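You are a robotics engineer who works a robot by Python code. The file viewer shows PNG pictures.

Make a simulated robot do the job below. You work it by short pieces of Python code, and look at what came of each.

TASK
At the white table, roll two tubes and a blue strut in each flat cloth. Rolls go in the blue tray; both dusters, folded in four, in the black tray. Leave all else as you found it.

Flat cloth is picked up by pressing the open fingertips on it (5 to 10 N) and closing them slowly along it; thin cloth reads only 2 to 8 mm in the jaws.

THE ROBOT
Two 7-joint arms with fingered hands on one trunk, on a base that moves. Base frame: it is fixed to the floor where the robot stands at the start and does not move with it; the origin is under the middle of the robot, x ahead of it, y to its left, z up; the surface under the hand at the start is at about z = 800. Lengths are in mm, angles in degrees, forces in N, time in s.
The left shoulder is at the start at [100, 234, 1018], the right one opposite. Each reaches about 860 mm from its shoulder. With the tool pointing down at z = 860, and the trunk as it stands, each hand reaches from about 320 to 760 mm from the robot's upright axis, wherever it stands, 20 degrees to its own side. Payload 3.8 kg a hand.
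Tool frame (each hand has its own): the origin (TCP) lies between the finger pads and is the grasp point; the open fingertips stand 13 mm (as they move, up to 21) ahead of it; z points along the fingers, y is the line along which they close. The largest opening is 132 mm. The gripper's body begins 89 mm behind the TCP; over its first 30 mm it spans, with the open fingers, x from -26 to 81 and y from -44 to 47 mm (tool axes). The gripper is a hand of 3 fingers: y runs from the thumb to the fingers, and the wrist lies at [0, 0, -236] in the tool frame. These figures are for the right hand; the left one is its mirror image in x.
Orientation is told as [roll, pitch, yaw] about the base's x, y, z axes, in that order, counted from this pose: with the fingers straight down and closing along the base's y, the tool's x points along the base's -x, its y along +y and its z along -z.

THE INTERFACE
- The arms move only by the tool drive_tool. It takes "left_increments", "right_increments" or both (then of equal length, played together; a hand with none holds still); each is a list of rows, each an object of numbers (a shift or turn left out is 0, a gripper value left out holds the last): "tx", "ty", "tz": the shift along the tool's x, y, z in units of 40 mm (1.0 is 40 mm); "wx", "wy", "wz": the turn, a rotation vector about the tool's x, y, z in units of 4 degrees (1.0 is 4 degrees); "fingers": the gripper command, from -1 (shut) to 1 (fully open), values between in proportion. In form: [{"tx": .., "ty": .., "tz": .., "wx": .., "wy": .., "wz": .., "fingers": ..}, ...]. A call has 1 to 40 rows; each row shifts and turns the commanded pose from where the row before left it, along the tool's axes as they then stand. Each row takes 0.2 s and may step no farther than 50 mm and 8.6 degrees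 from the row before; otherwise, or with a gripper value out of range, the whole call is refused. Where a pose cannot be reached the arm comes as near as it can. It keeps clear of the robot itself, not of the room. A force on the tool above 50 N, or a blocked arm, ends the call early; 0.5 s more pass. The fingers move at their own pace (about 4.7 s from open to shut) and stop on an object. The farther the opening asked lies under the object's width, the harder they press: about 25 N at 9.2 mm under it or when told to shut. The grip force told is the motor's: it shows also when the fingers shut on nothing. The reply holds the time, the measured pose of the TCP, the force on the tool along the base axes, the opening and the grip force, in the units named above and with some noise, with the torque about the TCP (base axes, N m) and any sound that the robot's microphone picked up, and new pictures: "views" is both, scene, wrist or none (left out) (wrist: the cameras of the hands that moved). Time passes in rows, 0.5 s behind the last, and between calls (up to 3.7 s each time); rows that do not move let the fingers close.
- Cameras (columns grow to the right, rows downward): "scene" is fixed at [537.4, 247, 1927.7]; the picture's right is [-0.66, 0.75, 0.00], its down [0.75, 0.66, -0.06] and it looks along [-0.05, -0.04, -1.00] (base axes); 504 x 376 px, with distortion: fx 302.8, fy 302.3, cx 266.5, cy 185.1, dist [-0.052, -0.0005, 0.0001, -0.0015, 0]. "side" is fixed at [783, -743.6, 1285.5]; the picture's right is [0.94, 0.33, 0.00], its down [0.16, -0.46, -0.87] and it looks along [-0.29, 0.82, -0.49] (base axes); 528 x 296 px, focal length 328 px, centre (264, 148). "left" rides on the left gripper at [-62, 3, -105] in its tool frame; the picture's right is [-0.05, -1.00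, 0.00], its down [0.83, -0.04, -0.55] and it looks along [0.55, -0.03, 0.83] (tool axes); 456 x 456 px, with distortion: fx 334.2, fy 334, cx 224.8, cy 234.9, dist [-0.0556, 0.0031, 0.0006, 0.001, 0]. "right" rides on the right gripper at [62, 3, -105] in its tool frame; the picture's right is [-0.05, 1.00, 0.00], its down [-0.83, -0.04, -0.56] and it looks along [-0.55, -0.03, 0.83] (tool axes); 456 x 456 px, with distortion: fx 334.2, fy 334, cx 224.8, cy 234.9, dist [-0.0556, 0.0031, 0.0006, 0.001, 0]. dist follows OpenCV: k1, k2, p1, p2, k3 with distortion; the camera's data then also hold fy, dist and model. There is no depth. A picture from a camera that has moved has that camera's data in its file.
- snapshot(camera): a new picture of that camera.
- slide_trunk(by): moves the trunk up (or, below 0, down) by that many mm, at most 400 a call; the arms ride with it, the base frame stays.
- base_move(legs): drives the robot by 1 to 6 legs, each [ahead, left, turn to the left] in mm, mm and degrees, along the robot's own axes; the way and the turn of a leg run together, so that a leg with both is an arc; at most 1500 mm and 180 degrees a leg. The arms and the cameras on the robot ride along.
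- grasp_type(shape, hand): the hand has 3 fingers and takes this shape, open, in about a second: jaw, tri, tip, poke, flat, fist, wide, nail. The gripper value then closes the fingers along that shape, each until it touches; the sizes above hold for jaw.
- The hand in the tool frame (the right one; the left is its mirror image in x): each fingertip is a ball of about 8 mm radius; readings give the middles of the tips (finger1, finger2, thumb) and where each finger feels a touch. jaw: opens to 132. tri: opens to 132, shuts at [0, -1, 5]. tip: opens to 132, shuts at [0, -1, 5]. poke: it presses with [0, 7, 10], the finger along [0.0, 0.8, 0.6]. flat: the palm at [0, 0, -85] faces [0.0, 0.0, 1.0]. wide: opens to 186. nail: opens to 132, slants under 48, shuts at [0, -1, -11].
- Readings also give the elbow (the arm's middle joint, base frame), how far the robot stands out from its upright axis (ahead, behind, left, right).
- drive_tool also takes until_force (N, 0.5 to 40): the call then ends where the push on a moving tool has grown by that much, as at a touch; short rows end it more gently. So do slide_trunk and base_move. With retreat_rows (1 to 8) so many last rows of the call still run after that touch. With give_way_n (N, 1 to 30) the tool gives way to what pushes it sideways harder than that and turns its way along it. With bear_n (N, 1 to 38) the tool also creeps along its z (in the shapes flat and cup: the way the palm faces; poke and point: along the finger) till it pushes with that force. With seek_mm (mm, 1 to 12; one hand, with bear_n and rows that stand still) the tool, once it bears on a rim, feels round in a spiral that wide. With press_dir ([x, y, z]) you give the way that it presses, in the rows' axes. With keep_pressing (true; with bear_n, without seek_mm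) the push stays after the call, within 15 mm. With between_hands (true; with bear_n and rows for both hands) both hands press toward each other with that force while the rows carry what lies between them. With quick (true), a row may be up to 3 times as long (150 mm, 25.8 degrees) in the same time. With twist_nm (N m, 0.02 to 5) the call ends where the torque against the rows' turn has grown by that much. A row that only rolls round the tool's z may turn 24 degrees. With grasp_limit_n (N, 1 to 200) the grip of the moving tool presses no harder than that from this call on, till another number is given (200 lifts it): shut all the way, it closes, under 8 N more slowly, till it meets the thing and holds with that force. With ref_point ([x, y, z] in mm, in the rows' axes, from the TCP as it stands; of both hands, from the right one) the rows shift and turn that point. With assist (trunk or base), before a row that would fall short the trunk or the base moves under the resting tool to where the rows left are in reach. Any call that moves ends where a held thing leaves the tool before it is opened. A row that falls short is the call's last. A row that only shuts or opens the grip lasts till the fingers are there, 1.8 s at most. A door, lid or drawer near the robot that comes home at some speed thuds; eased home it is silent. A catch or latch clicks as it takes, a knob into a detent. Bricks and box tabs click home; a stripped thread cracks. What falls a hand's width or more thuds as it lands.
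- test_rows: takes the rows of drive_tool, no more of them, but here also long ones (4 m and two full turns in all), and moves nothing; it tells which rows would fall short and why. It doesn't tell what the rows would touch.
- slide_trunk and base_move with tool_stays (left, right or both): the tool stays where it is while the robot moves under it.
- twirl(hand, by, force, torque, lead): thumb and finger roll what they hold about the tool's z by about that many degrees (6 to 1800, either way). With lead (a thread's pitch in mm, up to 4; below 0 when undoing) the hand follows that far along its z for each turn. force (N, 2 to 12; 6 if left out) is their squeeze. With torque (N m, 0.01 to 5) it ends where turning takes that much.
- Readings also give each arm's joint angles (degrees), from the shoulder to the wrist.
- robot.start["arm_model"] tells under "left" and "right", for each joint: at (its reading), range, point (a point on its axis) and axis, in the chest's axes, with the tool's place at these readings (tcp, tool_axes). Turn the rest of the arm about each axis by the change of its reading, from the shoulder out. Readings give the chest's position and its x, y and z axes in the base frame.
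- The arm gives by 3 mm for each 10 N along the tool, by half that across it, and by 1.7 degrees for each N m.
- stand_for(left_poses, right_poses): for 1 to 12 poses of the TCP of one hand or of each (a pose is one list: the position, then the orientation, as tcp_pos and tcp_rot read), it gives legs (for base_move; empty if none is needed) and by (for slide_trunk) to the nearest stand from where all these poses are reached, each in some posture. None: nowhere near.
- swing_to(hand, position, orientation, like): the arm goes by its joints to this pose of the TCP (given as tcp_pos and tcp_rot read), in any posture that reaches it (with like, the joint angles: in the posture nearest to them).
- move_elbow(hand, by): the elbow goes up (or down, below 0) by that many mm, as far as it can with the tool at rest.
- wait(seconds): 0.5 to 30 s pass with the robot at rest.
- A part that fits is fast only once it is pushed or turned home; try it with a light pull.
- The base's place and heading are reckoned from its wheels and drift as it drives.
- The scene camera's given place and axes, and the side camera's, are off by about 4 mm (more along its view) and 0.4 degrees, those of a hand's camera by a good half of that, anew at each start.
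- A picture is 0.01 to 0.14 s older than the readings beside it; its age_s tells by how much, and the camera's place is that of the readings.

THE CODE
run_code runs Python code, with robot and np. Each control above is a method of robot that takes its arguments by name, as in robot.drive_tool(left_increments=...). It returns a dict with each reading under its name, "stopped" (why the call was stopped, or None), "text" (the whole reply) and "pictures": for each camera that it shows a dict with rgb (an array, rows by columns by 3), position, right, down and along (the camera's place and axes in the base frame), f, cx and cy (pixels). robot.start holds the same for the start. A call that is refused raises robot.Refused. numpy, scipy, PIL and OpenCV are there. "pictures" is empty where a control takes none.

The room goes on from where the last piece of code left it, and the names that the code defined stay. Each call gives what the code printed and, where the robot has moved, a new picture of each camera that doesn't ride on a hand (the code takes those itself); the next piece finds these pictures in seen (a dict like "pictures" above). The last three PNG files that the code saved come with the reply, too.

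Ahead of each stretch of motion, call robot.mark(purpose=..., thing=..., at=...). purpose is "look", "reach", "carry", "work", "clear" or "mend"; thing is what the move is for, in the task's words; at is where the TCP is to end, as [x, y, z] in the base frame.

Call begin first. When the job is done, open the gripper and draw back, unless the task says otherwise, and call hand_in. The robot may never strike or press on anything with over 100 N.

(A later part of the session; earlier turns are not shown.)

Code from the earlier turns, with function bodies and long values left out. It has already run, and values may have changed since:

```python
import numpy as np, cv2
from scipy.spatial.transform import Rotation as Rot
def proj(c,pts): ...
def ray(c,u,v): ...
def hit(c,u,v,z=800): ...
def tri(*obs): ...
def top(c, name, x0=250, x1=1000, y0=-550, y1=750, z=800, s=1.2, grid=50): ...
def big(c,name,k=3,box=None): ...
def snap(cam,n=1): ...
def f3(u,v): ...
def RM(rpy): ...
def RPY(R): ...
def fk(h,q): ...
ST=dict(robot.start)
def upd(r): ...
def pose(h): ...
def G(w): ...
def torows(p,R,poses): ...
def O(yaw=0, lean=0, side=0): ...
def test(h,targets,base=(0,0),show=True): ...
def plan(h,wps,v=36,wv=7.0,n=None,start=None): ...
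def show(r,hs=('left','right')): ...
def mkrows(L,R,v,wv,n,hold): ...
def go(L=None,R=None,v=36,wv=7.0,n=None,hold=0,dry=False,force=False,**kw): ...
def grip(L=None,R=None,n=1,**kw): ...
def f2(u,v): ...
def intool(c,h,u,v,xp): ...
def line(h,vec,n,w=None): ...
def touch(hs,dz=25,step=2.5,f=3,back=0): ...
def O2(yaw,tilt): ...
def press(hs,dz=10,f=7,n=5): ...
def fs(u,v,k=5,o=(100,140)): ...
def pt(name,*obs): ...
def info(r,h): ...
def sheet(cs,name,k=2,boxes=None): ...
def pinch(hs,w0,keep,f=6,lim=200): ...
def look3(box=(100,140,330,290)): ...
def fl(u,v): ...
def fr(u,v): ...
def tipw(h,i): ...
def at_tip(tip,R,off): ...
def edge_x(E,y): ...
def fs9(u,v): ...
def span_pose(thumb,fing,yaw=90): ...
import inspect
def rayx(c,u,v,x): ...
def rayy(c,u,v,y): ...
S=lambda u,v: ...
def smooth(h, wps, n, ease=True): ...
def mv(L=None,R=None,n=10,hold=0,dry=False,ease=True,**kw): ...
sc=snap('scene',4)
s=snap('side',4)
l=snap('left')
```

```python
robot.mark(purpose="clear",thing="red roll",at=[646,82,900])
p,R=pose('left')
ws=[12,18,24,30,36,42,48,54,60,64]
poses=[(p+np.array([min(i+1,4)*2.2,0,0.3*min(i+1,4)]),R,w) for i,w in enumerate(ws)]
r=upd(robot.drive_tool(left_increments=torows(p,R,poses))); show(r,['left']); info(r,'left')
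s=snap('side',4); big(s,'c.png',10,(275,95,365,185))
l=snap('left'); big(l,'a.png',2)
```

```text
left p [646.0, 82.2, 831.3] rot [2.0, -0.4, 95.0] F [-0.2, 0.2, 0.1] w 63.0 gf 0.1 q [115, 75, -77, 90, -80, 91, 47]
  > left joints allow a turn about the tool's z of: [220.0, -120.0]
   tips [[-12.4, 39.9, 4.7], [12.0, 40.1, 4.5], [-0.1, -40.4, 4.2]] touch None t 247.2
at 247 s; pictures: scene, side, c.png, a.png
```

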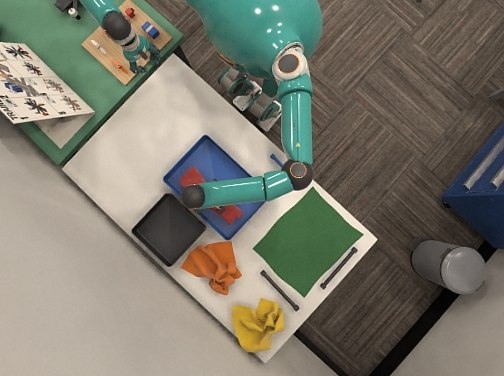

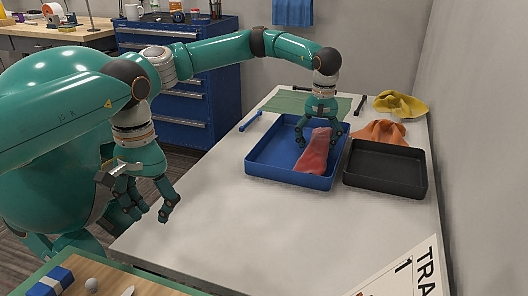

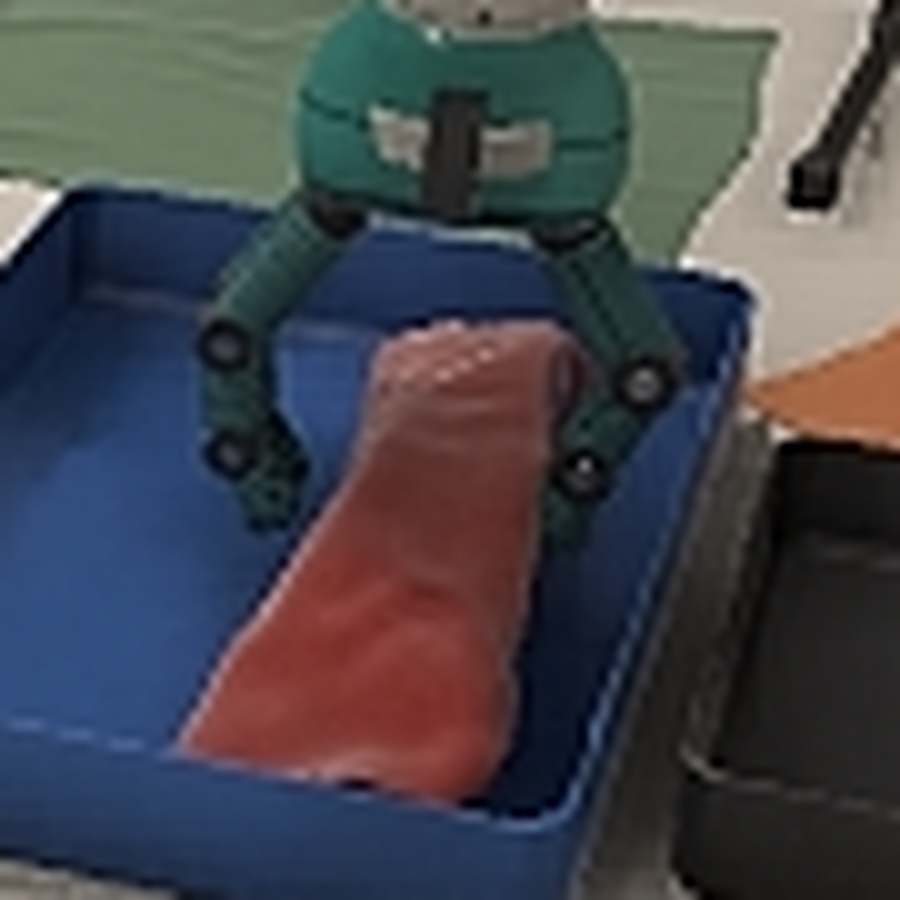

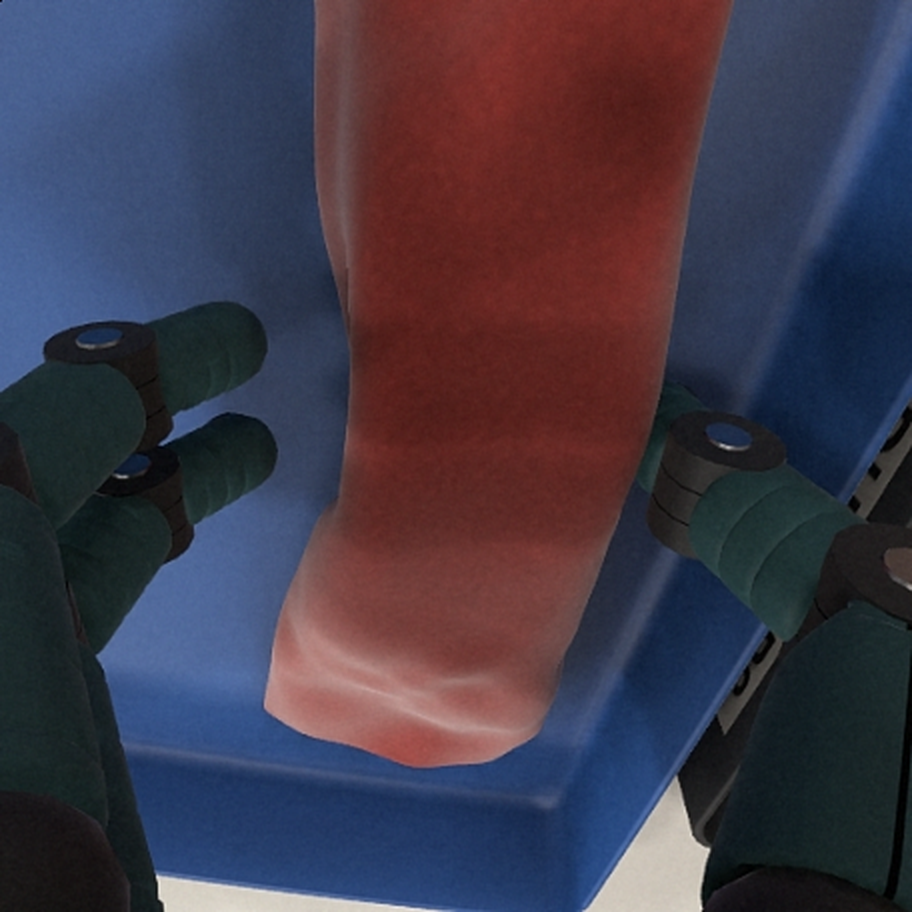

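```python
p,R=pose('left')
poses=[(p+np.array(d),R,None) for d in ([3,0,0],[7,0,1],[11,0,4],[15,0,10],[19,0,19],[22,0,32],[22,2,50],[18,8,72],[10,16,92])]
r=upd(robot.drive_tool(left_increments=torows(p,R,poses))); show(r,['left']); info(r,'left')
s=snap('side',4); big(s,'c.png',10,(275,95,365,185))
l=snap('left'); big(l,'a.png',2)
```

```text
left p [655.3, 98.1, 923.3] rot [1.9, -0.5, 95.0] F [0.5, 0.2, 0.0] w 63.2 gf 0.0 q [123, 74, -74, 82, -78, 102, 42]
  > left joints allow a turn about the tool's z of: [210.0, -130.0]
   tips [[-12.4, 39.9, 4.7], [12.0, 40.1, 4.5], [-0.1, -40.4, 4.2]] touch None t 249.4
at 249 s; pictures: scene, side, c.png, a.png
```

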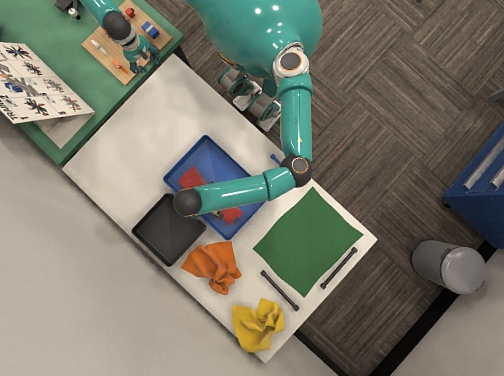

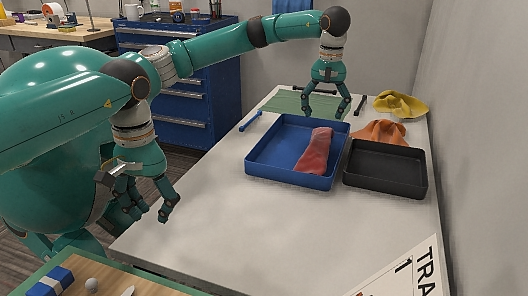

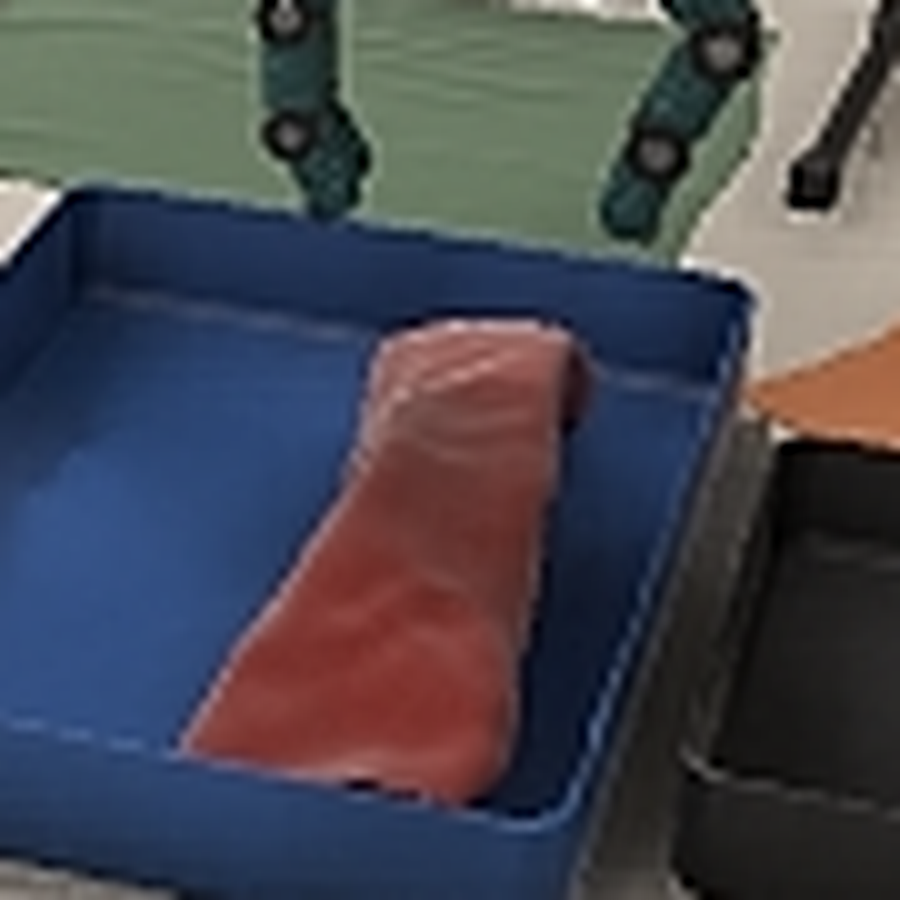

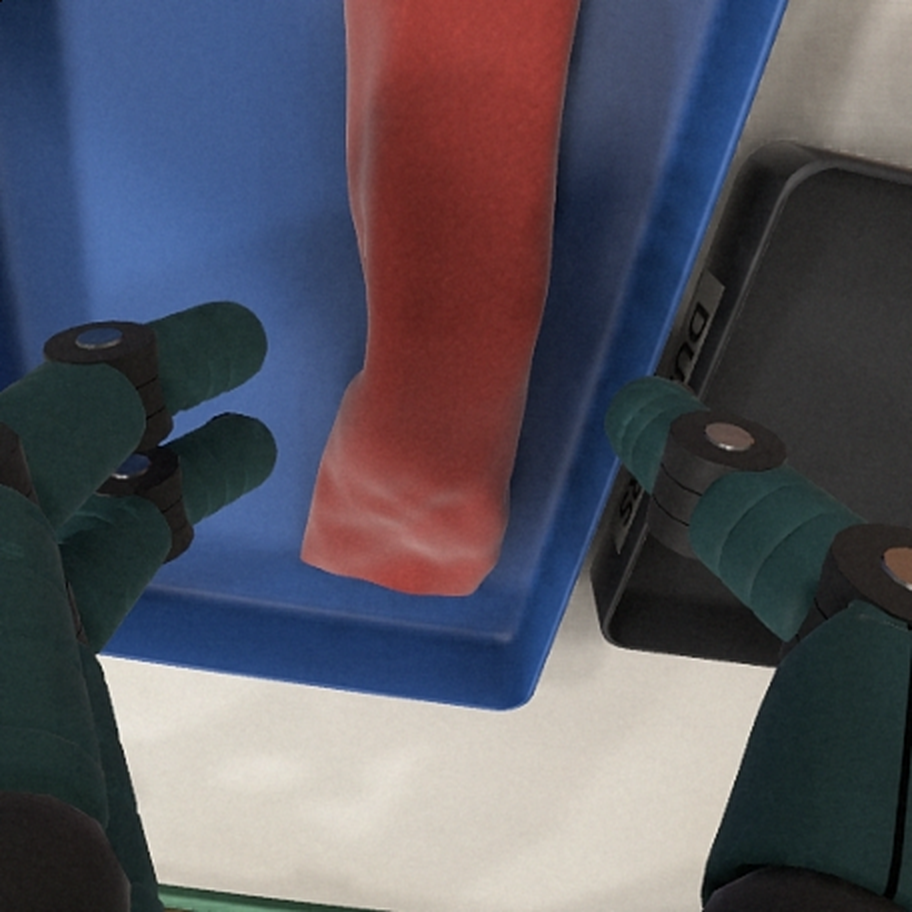

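```python
def OL(yaw,lean,az):
    # tool leaning by lean toward azimuth az (fingers point that way)
    ax=np.array([np.sin(np.radians(az)),-np.cos(np.radians(az)),0])
    return Rot.from_rotvec(ax*np.radians(lean)).as_matrix()@RM([0,0,yaw])
print(OL(90,20,0)[:,2],O(90,20)[:,2])
for b in [(78,440),(78,400),(78,370)]:
    print(b)
    print(' strut',test('right',[((392,237,860),O(88)),((392,237,818),O(88)),((480,470,830),O(90))],b))
    print(' near R',test('right',[((400,390,860),O(90)),((400,390,815),O(90))],b))
    print(' near L',test('left',[((393,550,860),O(90)),((393,550,812),O(90))],b))
    print(' far R',test('right',[((680,390,860),O(90)),((680,390,815),O(90))],b))
    print(' tubeB',test('left',[((737,506,860),O(85)),((737,506,812),O(85))],b))
    print(' tubeA',test('left',[((530,616,860),O(0)),((530,616,812),O(0))],b))
    print(' tray',test('right',[((590,90,920),O(90)),((545,90,825),O(90))],b))
    for ln in (15,25,35):
        print(' black',ln,test('right',[((830,70,900),OL(60,ln,-25)),((830,70,830),OL(60,ln,-25))],b))
```

```text
[ 0.34202014  0.         -0.93969262] [ 0.34202014  0.         -0.93969262]
(78, 440)
 strut right hand would fall short: row 1, 2 (row 1: joint 4 at its end (1 is at the shoulder); short by 19.0 mm and 0.0 degrees; another posture of the arm reaches the last pose; with assist the robot looks for a place from which the rows are in reach)
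 near R every row is in reach
 near L every row is in reach
 far R every row is in reach
 tubeB every row is in reach
 tubeA every row is in reach
 tray every row is in reach
 black 15 every row is in reach
 black 25 every row is in reach
 black 35 every row is in reach
(78, 400)
 strut right hand would fall short: row 1, 2 (row 1: joint 4 at its end (1 is at the shoulder); short by 17.0 mm and 0.0 degrees; another posture of the arm reaches the last pose; with assist the robot looks for a place from which the rows are in reach)
 near R every row is in reach
 near L left hand would fall short: row 1, 2 (row 1: joint 4 at its end (1 is at the shoulder); short by 8.0 mm and 0.0 degrees; another posture of the arm reaches the last pose; with assist the robot looks for a place from which the rows are in reach)
 far R every row is in reach
 tubeB every row is in reach
 tubeA every row is in reach
 tray every row is in reach
 black 15 every row is in reach
 black 25 every row is in reach
 black 35 every row is in reach
(78, 370)
 strut right hand would fall short: row 2 (row 2: joint 4, 6 at its end (1 is at the shoulder); short by 32.0 mm and 0.0 degrees; another posture of the arm reaches the last pose; with assist the robot looks for a place from which the rows are in reach)
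 near R every row is in reach
 near L left hand would fall short: row 1, 2 (row 1: joint 4 at its end (1 is at the shoulder); short by 18.0 mm and 0.0 degrees; another posture of the arm reaches the last pose; with assist the robot looks for a place from which the rows are in reach)
 far R every row is in reach
 tubeB every row is in reach
 tubeA every row is in reach
 tray every row is in reach
 black 15 every row is in reach
 black 25 every row is in reach
 black 35 every row is in reach
at 249 s; pictures: scene, side
```

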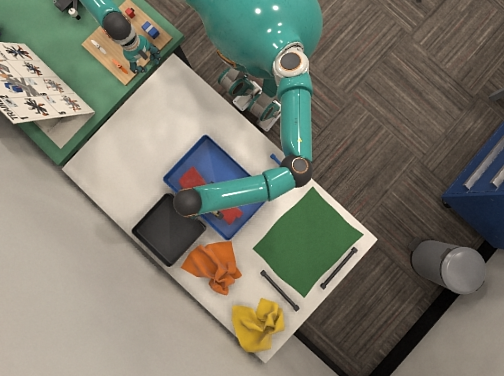

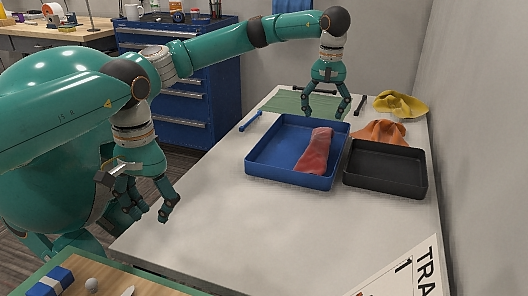

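```python
for b in [(52,450),(45,450)]:
    print(b)
    print(' strut',test('right',[((392,237,870),O(88)),((392,237,816),O(88)),((392,237,880),O(88)),((480,470,830),O(90))],b))
    print(' near R',test('right',[((400,400,860),O(90)),((400,400,815),O(90))],b))
    print(' near L',test('left',[((393,540,860),O(90)),((393,540,812),O(90))],b))
    print(' far R',test('right',[((690,400,880),O(90)),((690,400,815),O(90))],b))
    print(' far L',test('left',[((690,540,880),O(90)),((690,540,812),O(90))],b))
    print(' tubeB',test('left',[((737,506,880),O(85)),((737,506,812),O(85))],b))
    print(' tubeA',test('left',[((530,616,860),O(0)),((530,616,812),O(0))],b))
    print(' tray',test('right',[((590,90,930),O(90)),((545,90,825),O(90))],b))
    for ln in (15,25,35):
        print(' black',ln,test('right',[((830,70,900),OL(60,ln,-25)),((830,70,830),OL(60,ln,-25))],b))
```

```text
(52, 450)
 strut every row is in reach
 near R every row is in reach
 near L every row is in reach
 far R every row is in reach
 far L every row is in reach
 tubeB every row is in reach
 tubeA every row is in reach
 tray every row is in reach
 black 15 right hand would fall short: row 1, 2 (row 1: the arm is stretched; short by 21.0 mm and 1.0 degrees; no clear posture reaches the last pose from here; it does with the base 100.0 mm ahead and 0.0 to the left; it does with the tool turned by [-15.0, -26.0, -1.0] degrees about the base axes; with assist the robot looks for a place from which the rows are in reach)
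 black 25 every row is in reach
 black 35 every row is in reach
(45, 450)
 strut every row is in reach
 near R every row is in reach
 near L every row is in reach
 far R every row is in reach
 far L every row is in reach
 tubeB every row is in reach
 tubeA every row is in reach
 tray every row is in reach
 black 15 right hand would fall short: row 1, 2 (row 1: the arm is stretched; short by 29.0 mm and 2.0 degrees; no clear posture reaches the last pose from here; it does with the base 100.0 mm ahead and 0.0 to the left; it does with the tool turned by [-15.0, -26.0, -1.0] degrees about the base axes; with assist the robot looks for a place from which the rows are in reach)
 black 25 every row is in reach
 black 35 every row is in reach
at 249 s; pictures: scene, side
```

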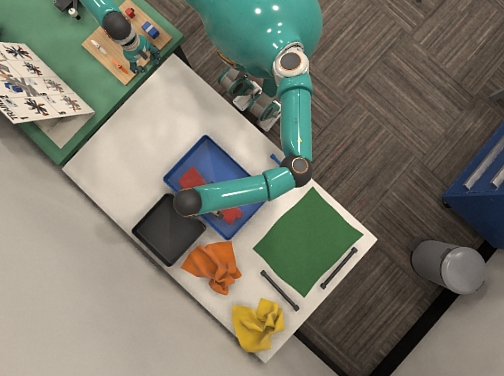

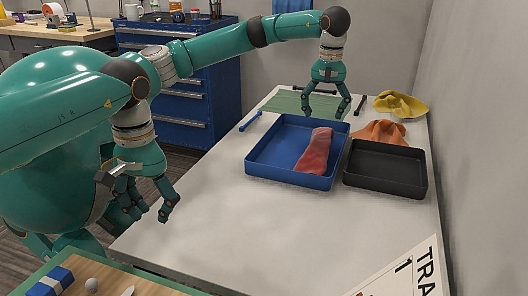

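```python
SC1=snap('scene',6)
robot.mark(purpose="reach",thing="tubes and blue strut of the green cloth",at=[413,262,900])
r=upd(robot.base_move(legs=[[-21,646,0]])); print(r['stopped'],r['robot x, y, heading']); show(r,['left','right'])
cs=look3((200,40,440,200))
sc=snap('scene',4); top(sc,'b.png',330,1000,-120,700,z=800,s=1.5)
```

```text
None [59.2, 465.4, 0.0]
left p [630.9, 763.7, 922.8] rot [2.0, -0.5, 95.2] F [-0.1, 0.2, -0.5] w 63.2 gf 0.0 q [123, 74, -74, 82, -78, 102, 42]
right p [416.1, 280.0, 900.1] rot [0.2, -0.1, 89.7] F [-0.1, -0.3, -0.5] w 29.8 gf 0.2 q [124, 84, -67, 136, 114, -92, -98]
at 256 s; pictures: scene, side, a.png, c.png, b.png
```

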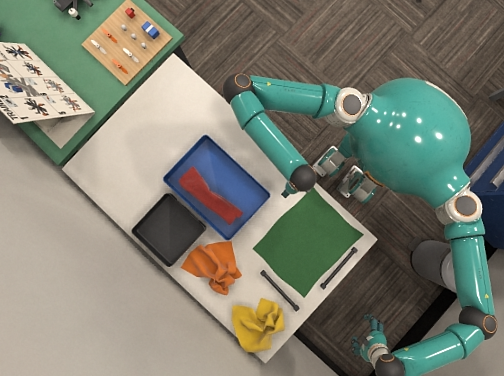

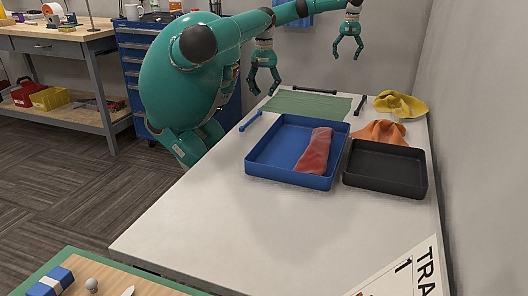

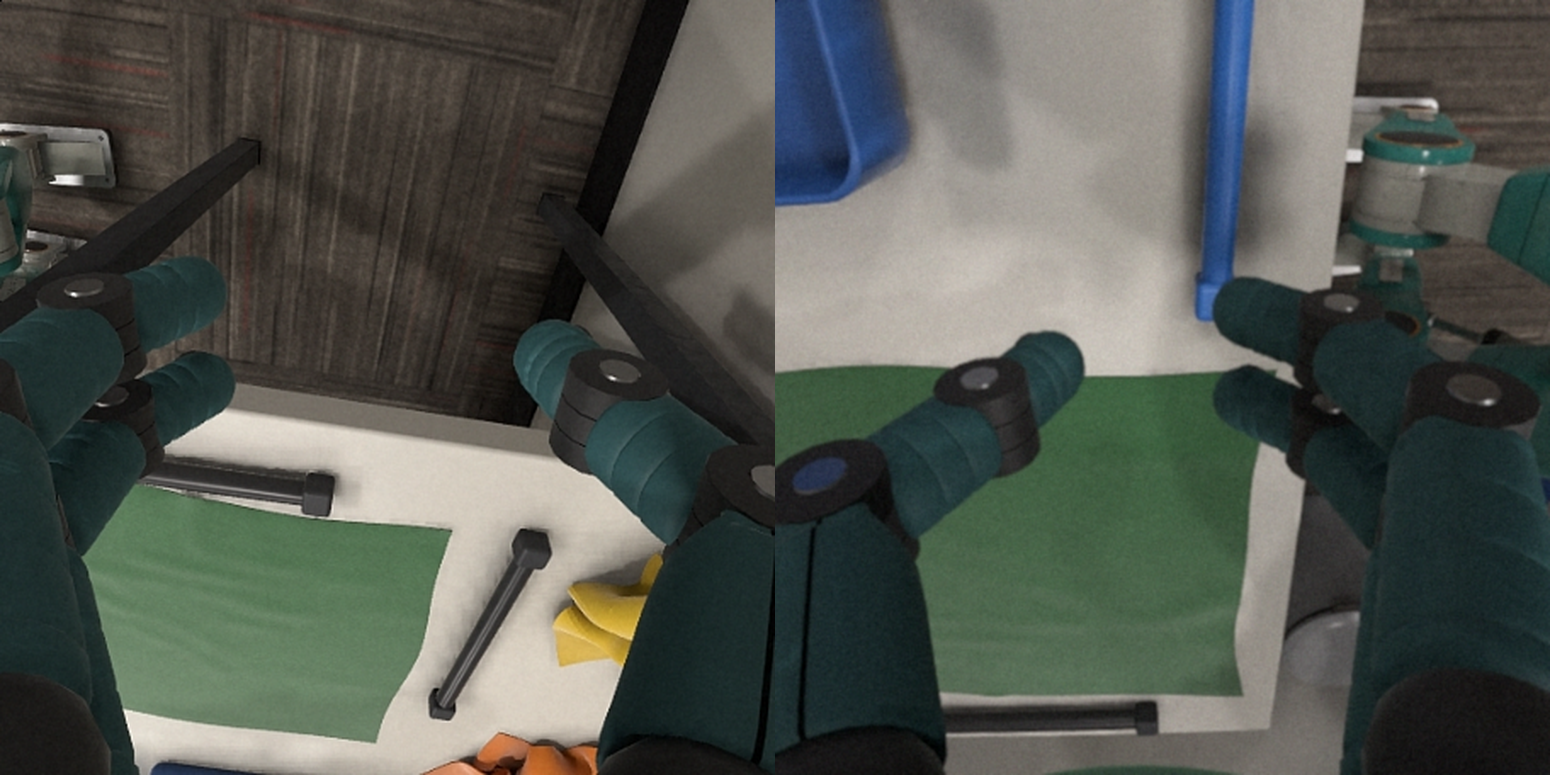

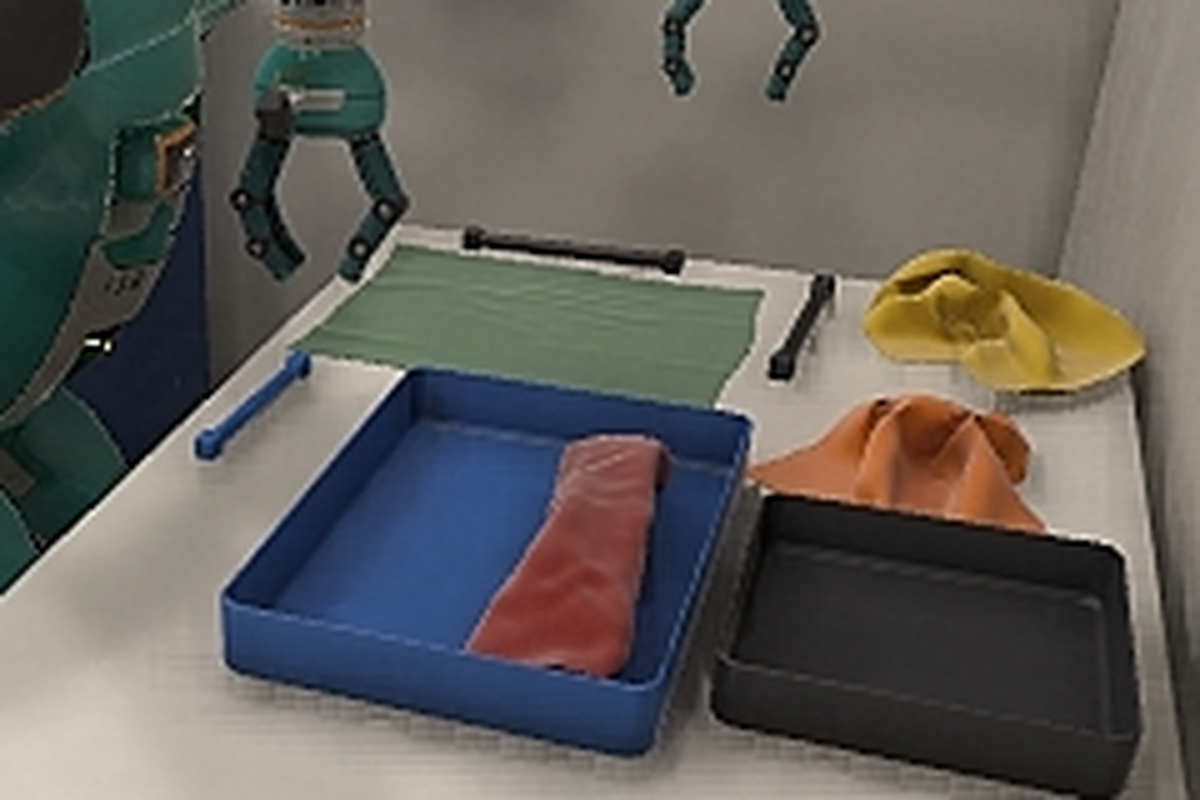

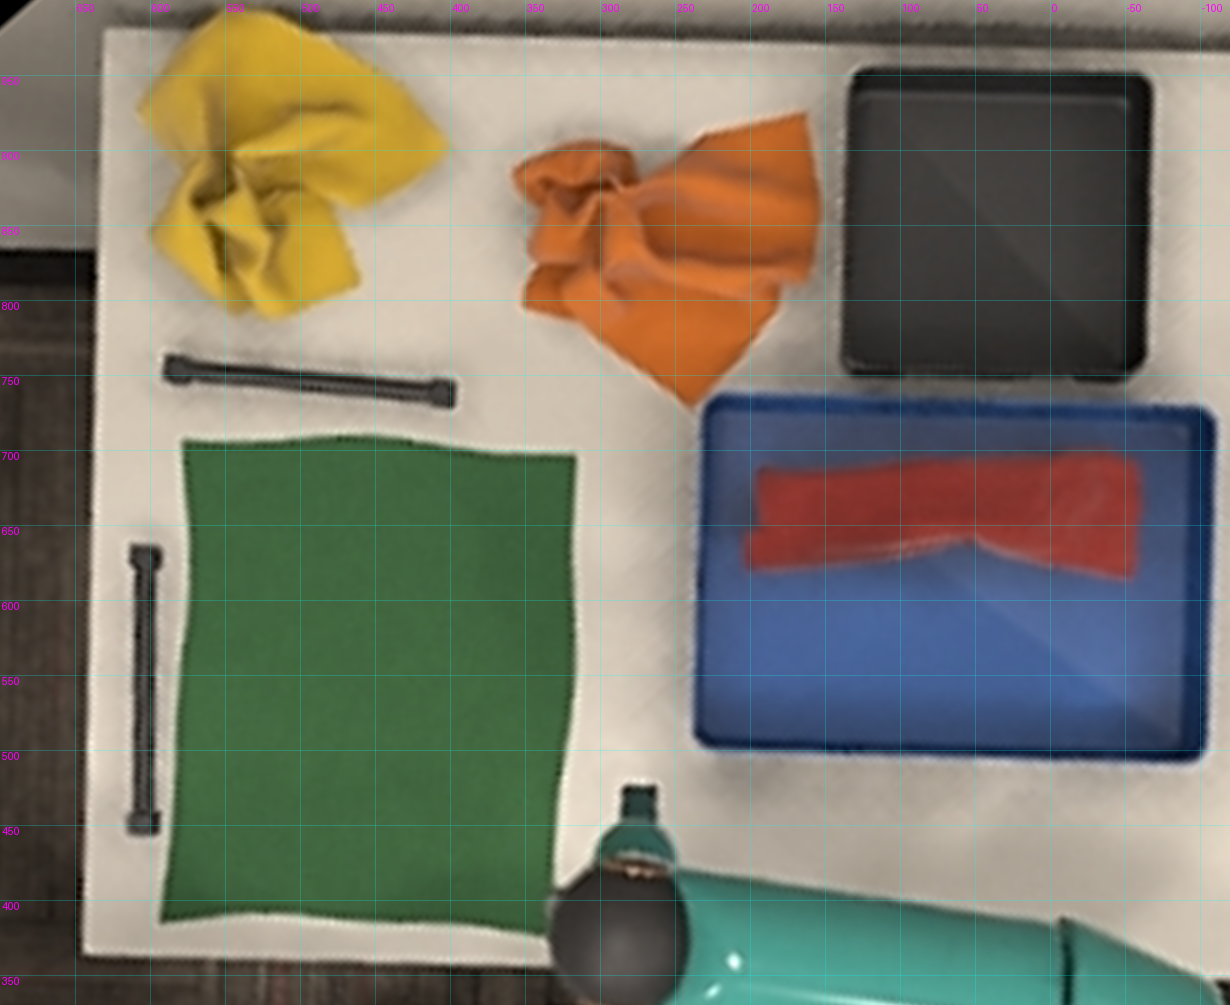

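```python
l,rr=cs
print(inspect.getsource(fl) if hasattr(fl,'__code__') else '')
for n,(u,v,z) in dict(B1=(532,548,806),B2=(442,703,806),Afar=(318,494,806),Ashaft=(160,472,806),cFL=(452,530,798),cFR=(377,742,798)).items():
    print('L',n,hit(l,*fl(u,v),z).round(1))
for n,(u,v,z) in dict(s1=(1216,300,810),s2=(1235,2,810),cNL=(1243,695,802),cNR=(1275,370,802),Anear=(1146,718,811),nearmid=(1238,640,802),nearmid2=(1250,490,802)).items():
    print('R',n,hit(rr,*fr(u,v),z).round(1))
top(l,'a.png',500,900,300,700,z=806,s=2.4,grid=20); top(rr,'b.png',330,600,130,660,z=806,s=2.4,grid=20)
top(SC1,'c.png',330,800,100,660,z=808,s=2.2,grid=20)
```

```text
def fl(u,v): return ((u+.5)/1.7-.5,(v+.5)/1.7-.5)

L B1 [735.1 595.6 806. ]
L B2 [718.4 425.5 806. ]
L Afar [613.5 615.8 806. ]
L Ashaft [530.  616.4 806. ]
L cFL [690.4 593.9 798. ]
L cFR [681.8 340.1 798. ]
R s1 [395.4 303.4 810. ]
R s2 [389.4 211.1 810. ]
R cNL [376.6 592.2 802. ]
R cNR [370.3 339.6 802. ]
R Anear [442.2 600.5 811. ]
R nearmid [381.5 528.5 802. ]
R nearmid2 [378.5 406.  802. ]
at 256 s; pictures: a.png, b.png, c.png
```

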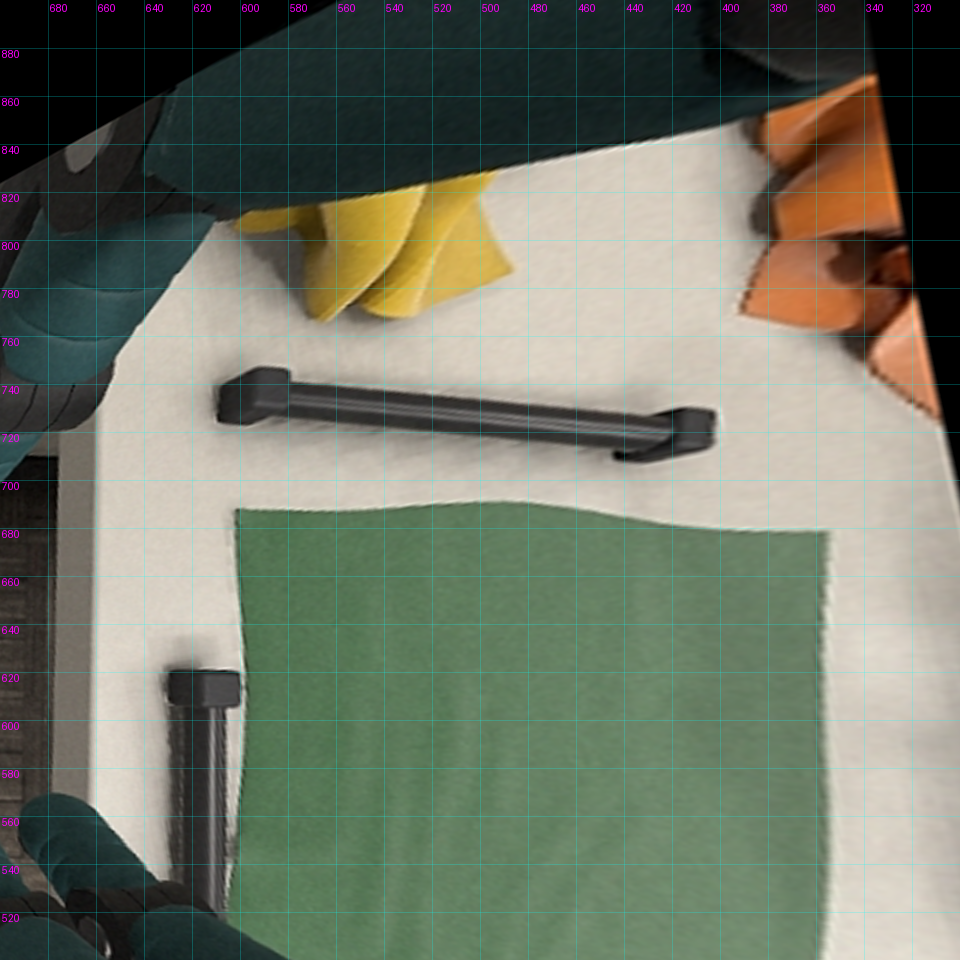

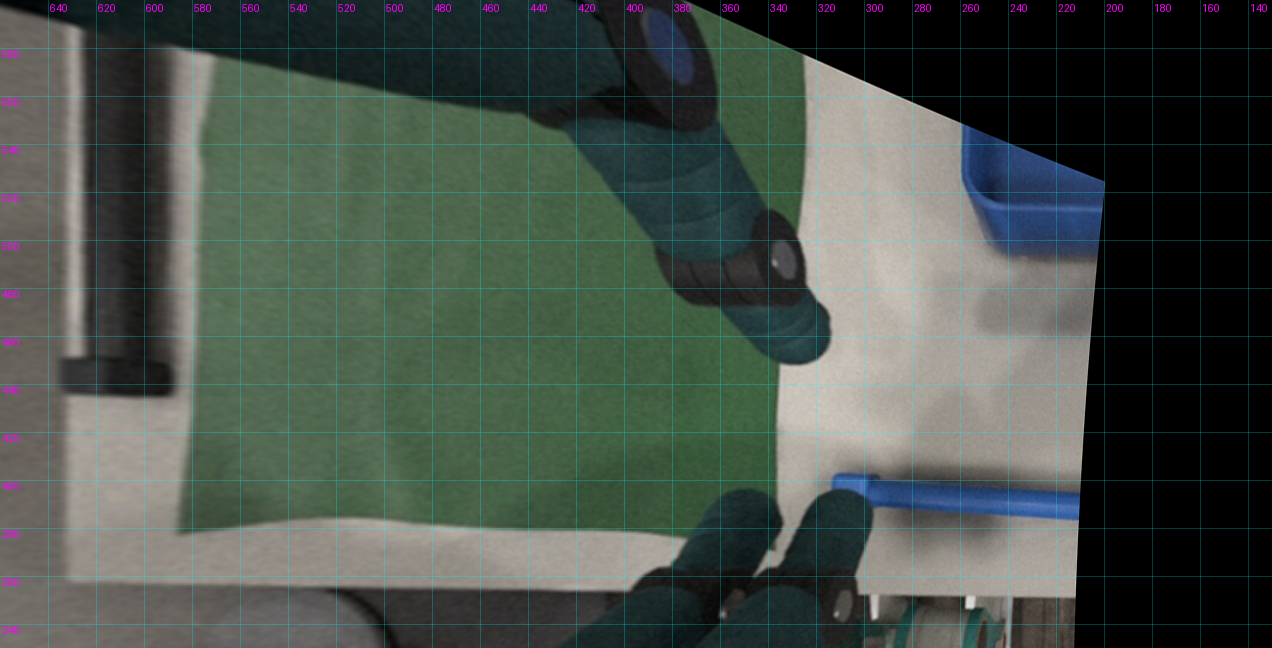

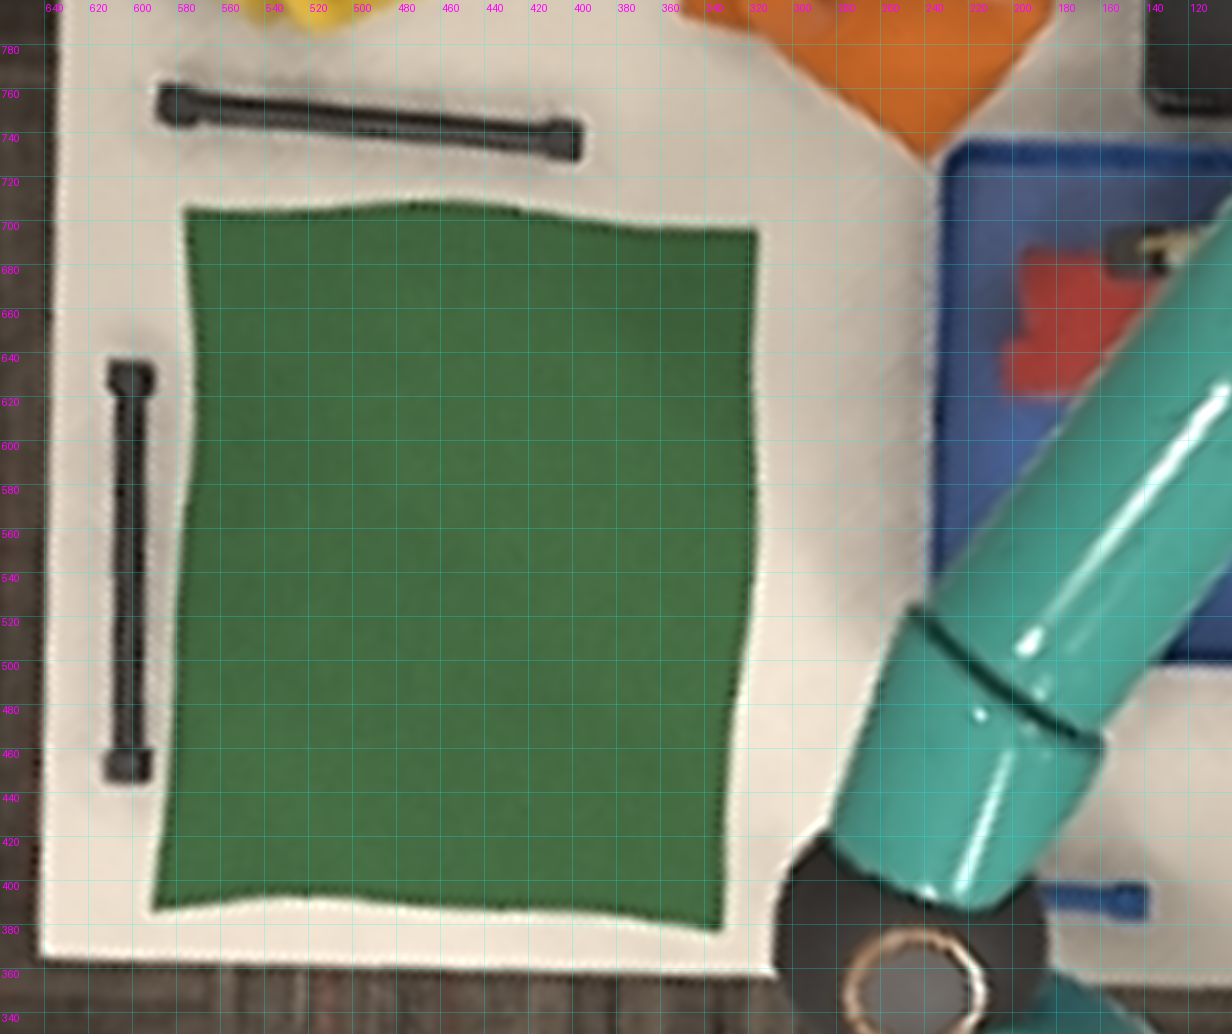

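```python
b=ST['robot x, y, heading'][:2]
for ln in (0,-2,-4):
    print(ln,test('right',[((390.5,228.5,860),O(86.3,ln)),((390.5,228.5,816),O(86.3,ln))],b))
mv(L=[([705,580,900],O(88),28),([726.8,510.5,850],O(84.4),28)],R=[([398,240,880],O(87,-2),24),([390.5,228.5,850],O(86.3,-2),24)],n=10,dry=True)
```

```text
0 right hand would fall short: row 2 (row 2: joint 4, 6 at its end (1 is at the shoulder); short by 11.0 mm and 0.0 degrees; another posture of the arm reaches the last pose; with assist the robot looks for a place from which the rows are in reach)
-2 every row is in reach
-4 every row is in reach
[(np.float64(34.7), np.float64(1.3)), (np.float64(9.7), np.float64(0.7))] every row is in reach
at 256 s; pictures: scene, side
```

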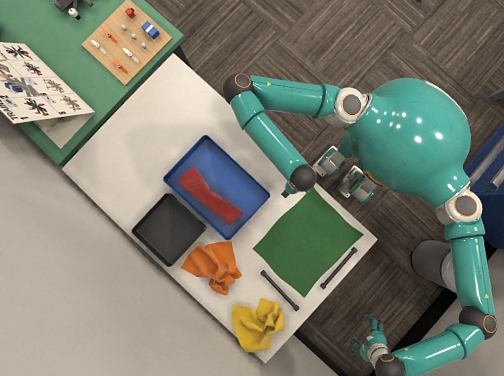

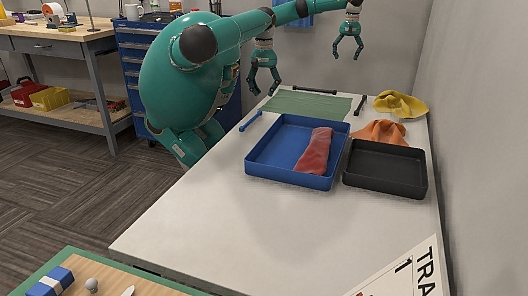

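```python
robot.mark(purpose="reach",thing="tube (left hand) and blue strut (right hand)",at=[727,510,812])
mv(L=[([705,580,895],O(88),28),([726.8,510.5,842],O(84.4),28)],R=[([398,240,880],O(87,-2),24),([390.5,228.5,846],O(86.3,-2.5),24)],n=10)
cs=look3((200,40,440,200)); l,rr=cs
top(l,'b.png',660,800,380,620,z=807,s=4,grid=10); top(rr,'c.png',340,440,120,340,z=810,s=4,grid=10)
```

```text
left p [726.2, 510.8, 841.7] rot [0.2, 0.0, 84.3] F [0.0, 0.1, 0.1] w 29.2 gf 0.1 q [126, 27, -77, 37, -86, 94, 32]
right p [389.6, 228.9, 846.2] rot [2.1, 0.2, 86.3] F [-0.1, 0.1, -0.4] w 22.9 gf 0.1 q [114, 97, -69, 144, 108, -86, -102]
  > left joints allow a turn about the tool's z of: [200.0, -140.0]
  > right joints allow a turn about the tool's z of: [270.0, -70.0]
at 258 s; pictures: scene, side, a.png, b.png, c.png
```

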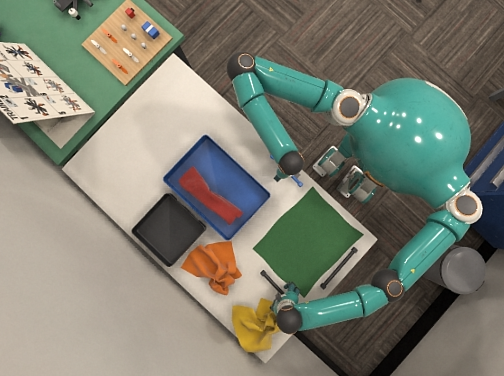

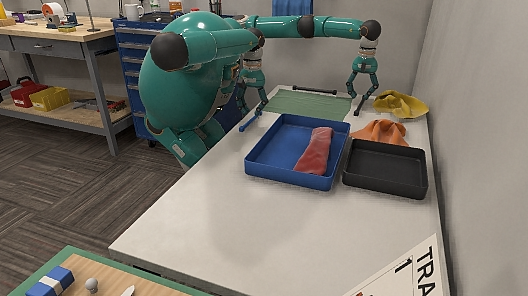

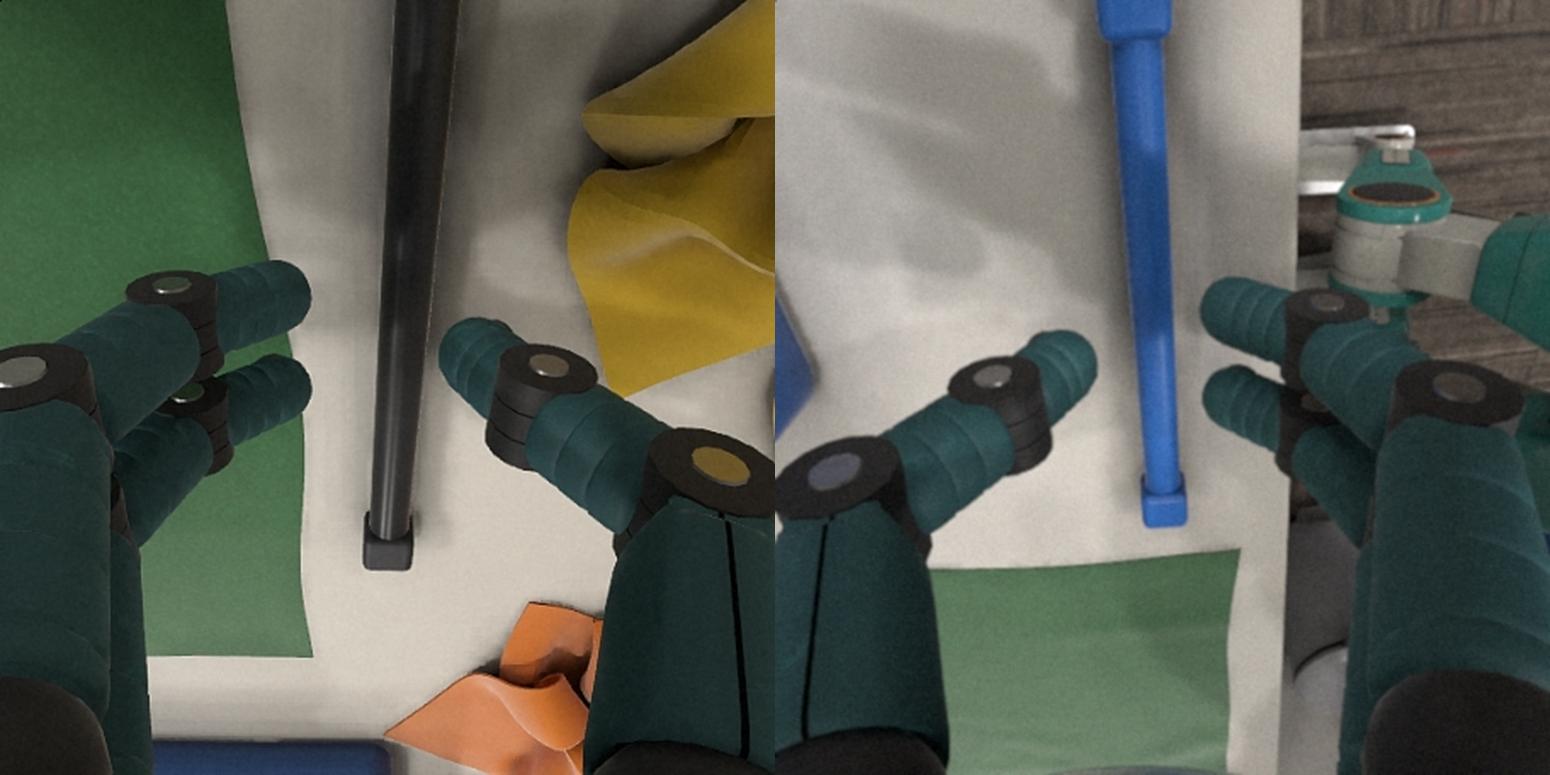

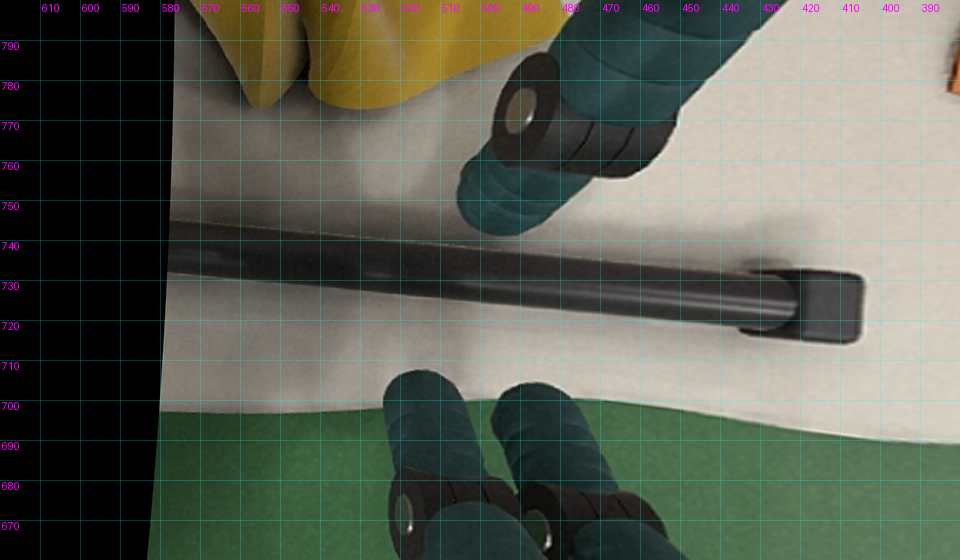

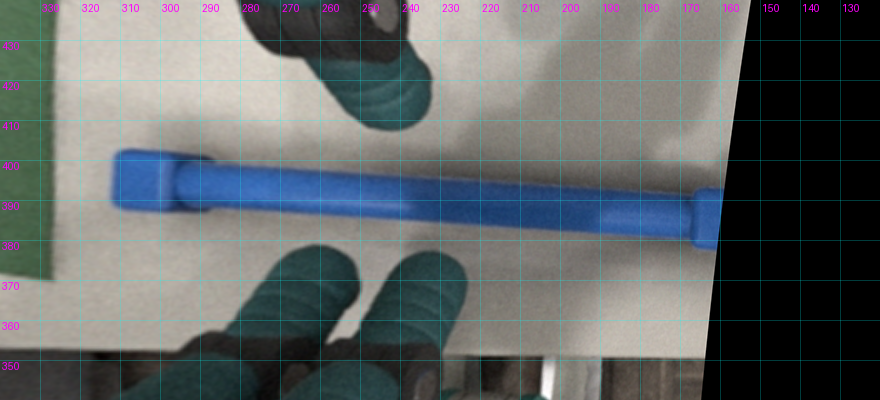

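```python
mv(L=[([732.3,510.3,832],O(84.8),26),([732.3,510.3,818],O(84.8),26)],R=[([389.8,231,836],O(86.3,-2.5),24),([389.8,231,823],O(86.3,-2.5),24)],n=4)
r=upd(robot.drive_tool(left_increments=[{'tz':0.05}]*2+[{}]*3,right_increments=[{'tz':0.05}]*2+[{}]*3,bear_n=2.5)); show(r,['left','right']); info(r,'left'); info(r,'right')
```

```text
left p [731.8, 510.7, 818.5] rot [0.0, 0.0, 84.9] F [0.0, 0.4, 0.1] w 26.2 gf 0.0 q [124, 25, -77, 34, -87, 92, 31]
right p [390.1, 231.0, 822.9] rot [2.9, 0.2, 86.3] F [-0.2, 0.0, -0.3] w 22.9 gf 0.0 q [104, 94, -62, 144, 104, -86, -101]
  > left joints allow a turn about the tool's z of: [200.0, -140.0]
  > right joints allow a turn about the tool's z of: [270.0, -70.0]
left p [731.6, 510.5, 810.5] rot [0.0, 0.1, 84.9] F [-0.2, -0.2, 2.4] w 26.2 gf 0.0 q [124, 25, -77, 35, -87, 91, 31]
right p [390.2, 230.7, 816.7] rot [2.7, 0.2, 86.3] F [0.1, -1.0, 2.6] w 23.5 gf 0.0 q [103, 94, -63, 144, 102, -85, -100]
  > left joints allow a turn about the tool's z of: [200.0, -140.0]
  > right joints allow a turn about the tool's z of: [270.0, -70.0]
   tips [[-11.7, 21.3, 4.5], [12.3, 20.3, 5.1], [0.2, -21.6, 3.6]] touch [[-14.1, 20.4, 13.7], None, [-5.6, -25.4, 13.6]] t 260.8
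   tips [[11.4, 20.1, 5.7], [-12.1, 19.7, 4.5], [0.1, -21.4, 4.7]] touch [None, None, [-1.9, -23.2, 14.4]] t 260.8
at 261 s; pictures: scene, side
```

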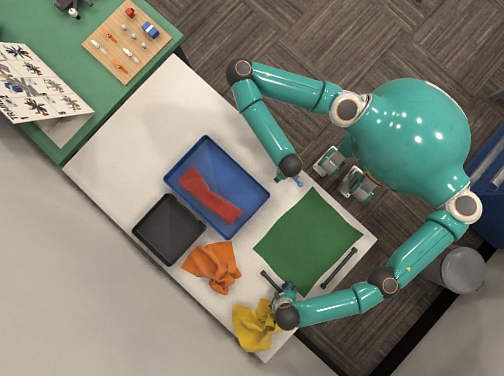

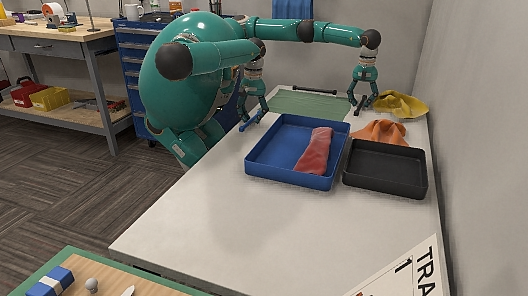

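```python
rows=[{'tz':-1.4/40,'fingers':-1}]+[{'fingers':-1}]+[{}]*2
r=upd(robot.drive_tool(left_increments=rows,right_increments=[dict(rows[0],tz=-1.0/40)]+rows[1:],grasp_limit_n=14)); show(r,['left','right']); info(r,'left'); info(r,'right')
cs=look3((200,40,440,200)); l,rr=cs
```

```text
left p [731.7, 510.6, 810.3] rot [0.1, 0.1, 84.9] F [-0.2, 0.4, -0.4] w 11.3 gf 14.2 q [124, 25, -77, 35, -87, 91, 31]
right p [390.3, 230.7, 816.7] rot [2.8, 0.3, 86.3] F [0.1, -0.3, -0.1] w 6.5 gf 14.1 q [98, 93, -57, 144, 102, -87, -100]
  > left joints allow a turn about the tool's z of: [200.0, -140.0]
  > right joints allow a turn about the tool's z of: [270.0, -70.0]
   tips [[-11.7, 12.4, 5.3], [11.9, 12.3, 4.9], [-0.1, -13.6, 4.6]] touch [[-11.3, 7.0, 5.2], [10.8, 5.9, 5.5], [-0.1, -6.9, 5.0]] t 262.1
   tips [[12.0, 10.4, 5.3], [-11.6, 11.2, 5.5], [0.7, -12.0, 3.8]] touch [[10.7, 5.0, 6.5], [-12.5, 5.1, 6.4], [0.6, -6.4, 5.2]] t 262.1
at 262 s; pictures: scene, side, a.png, c.png
```

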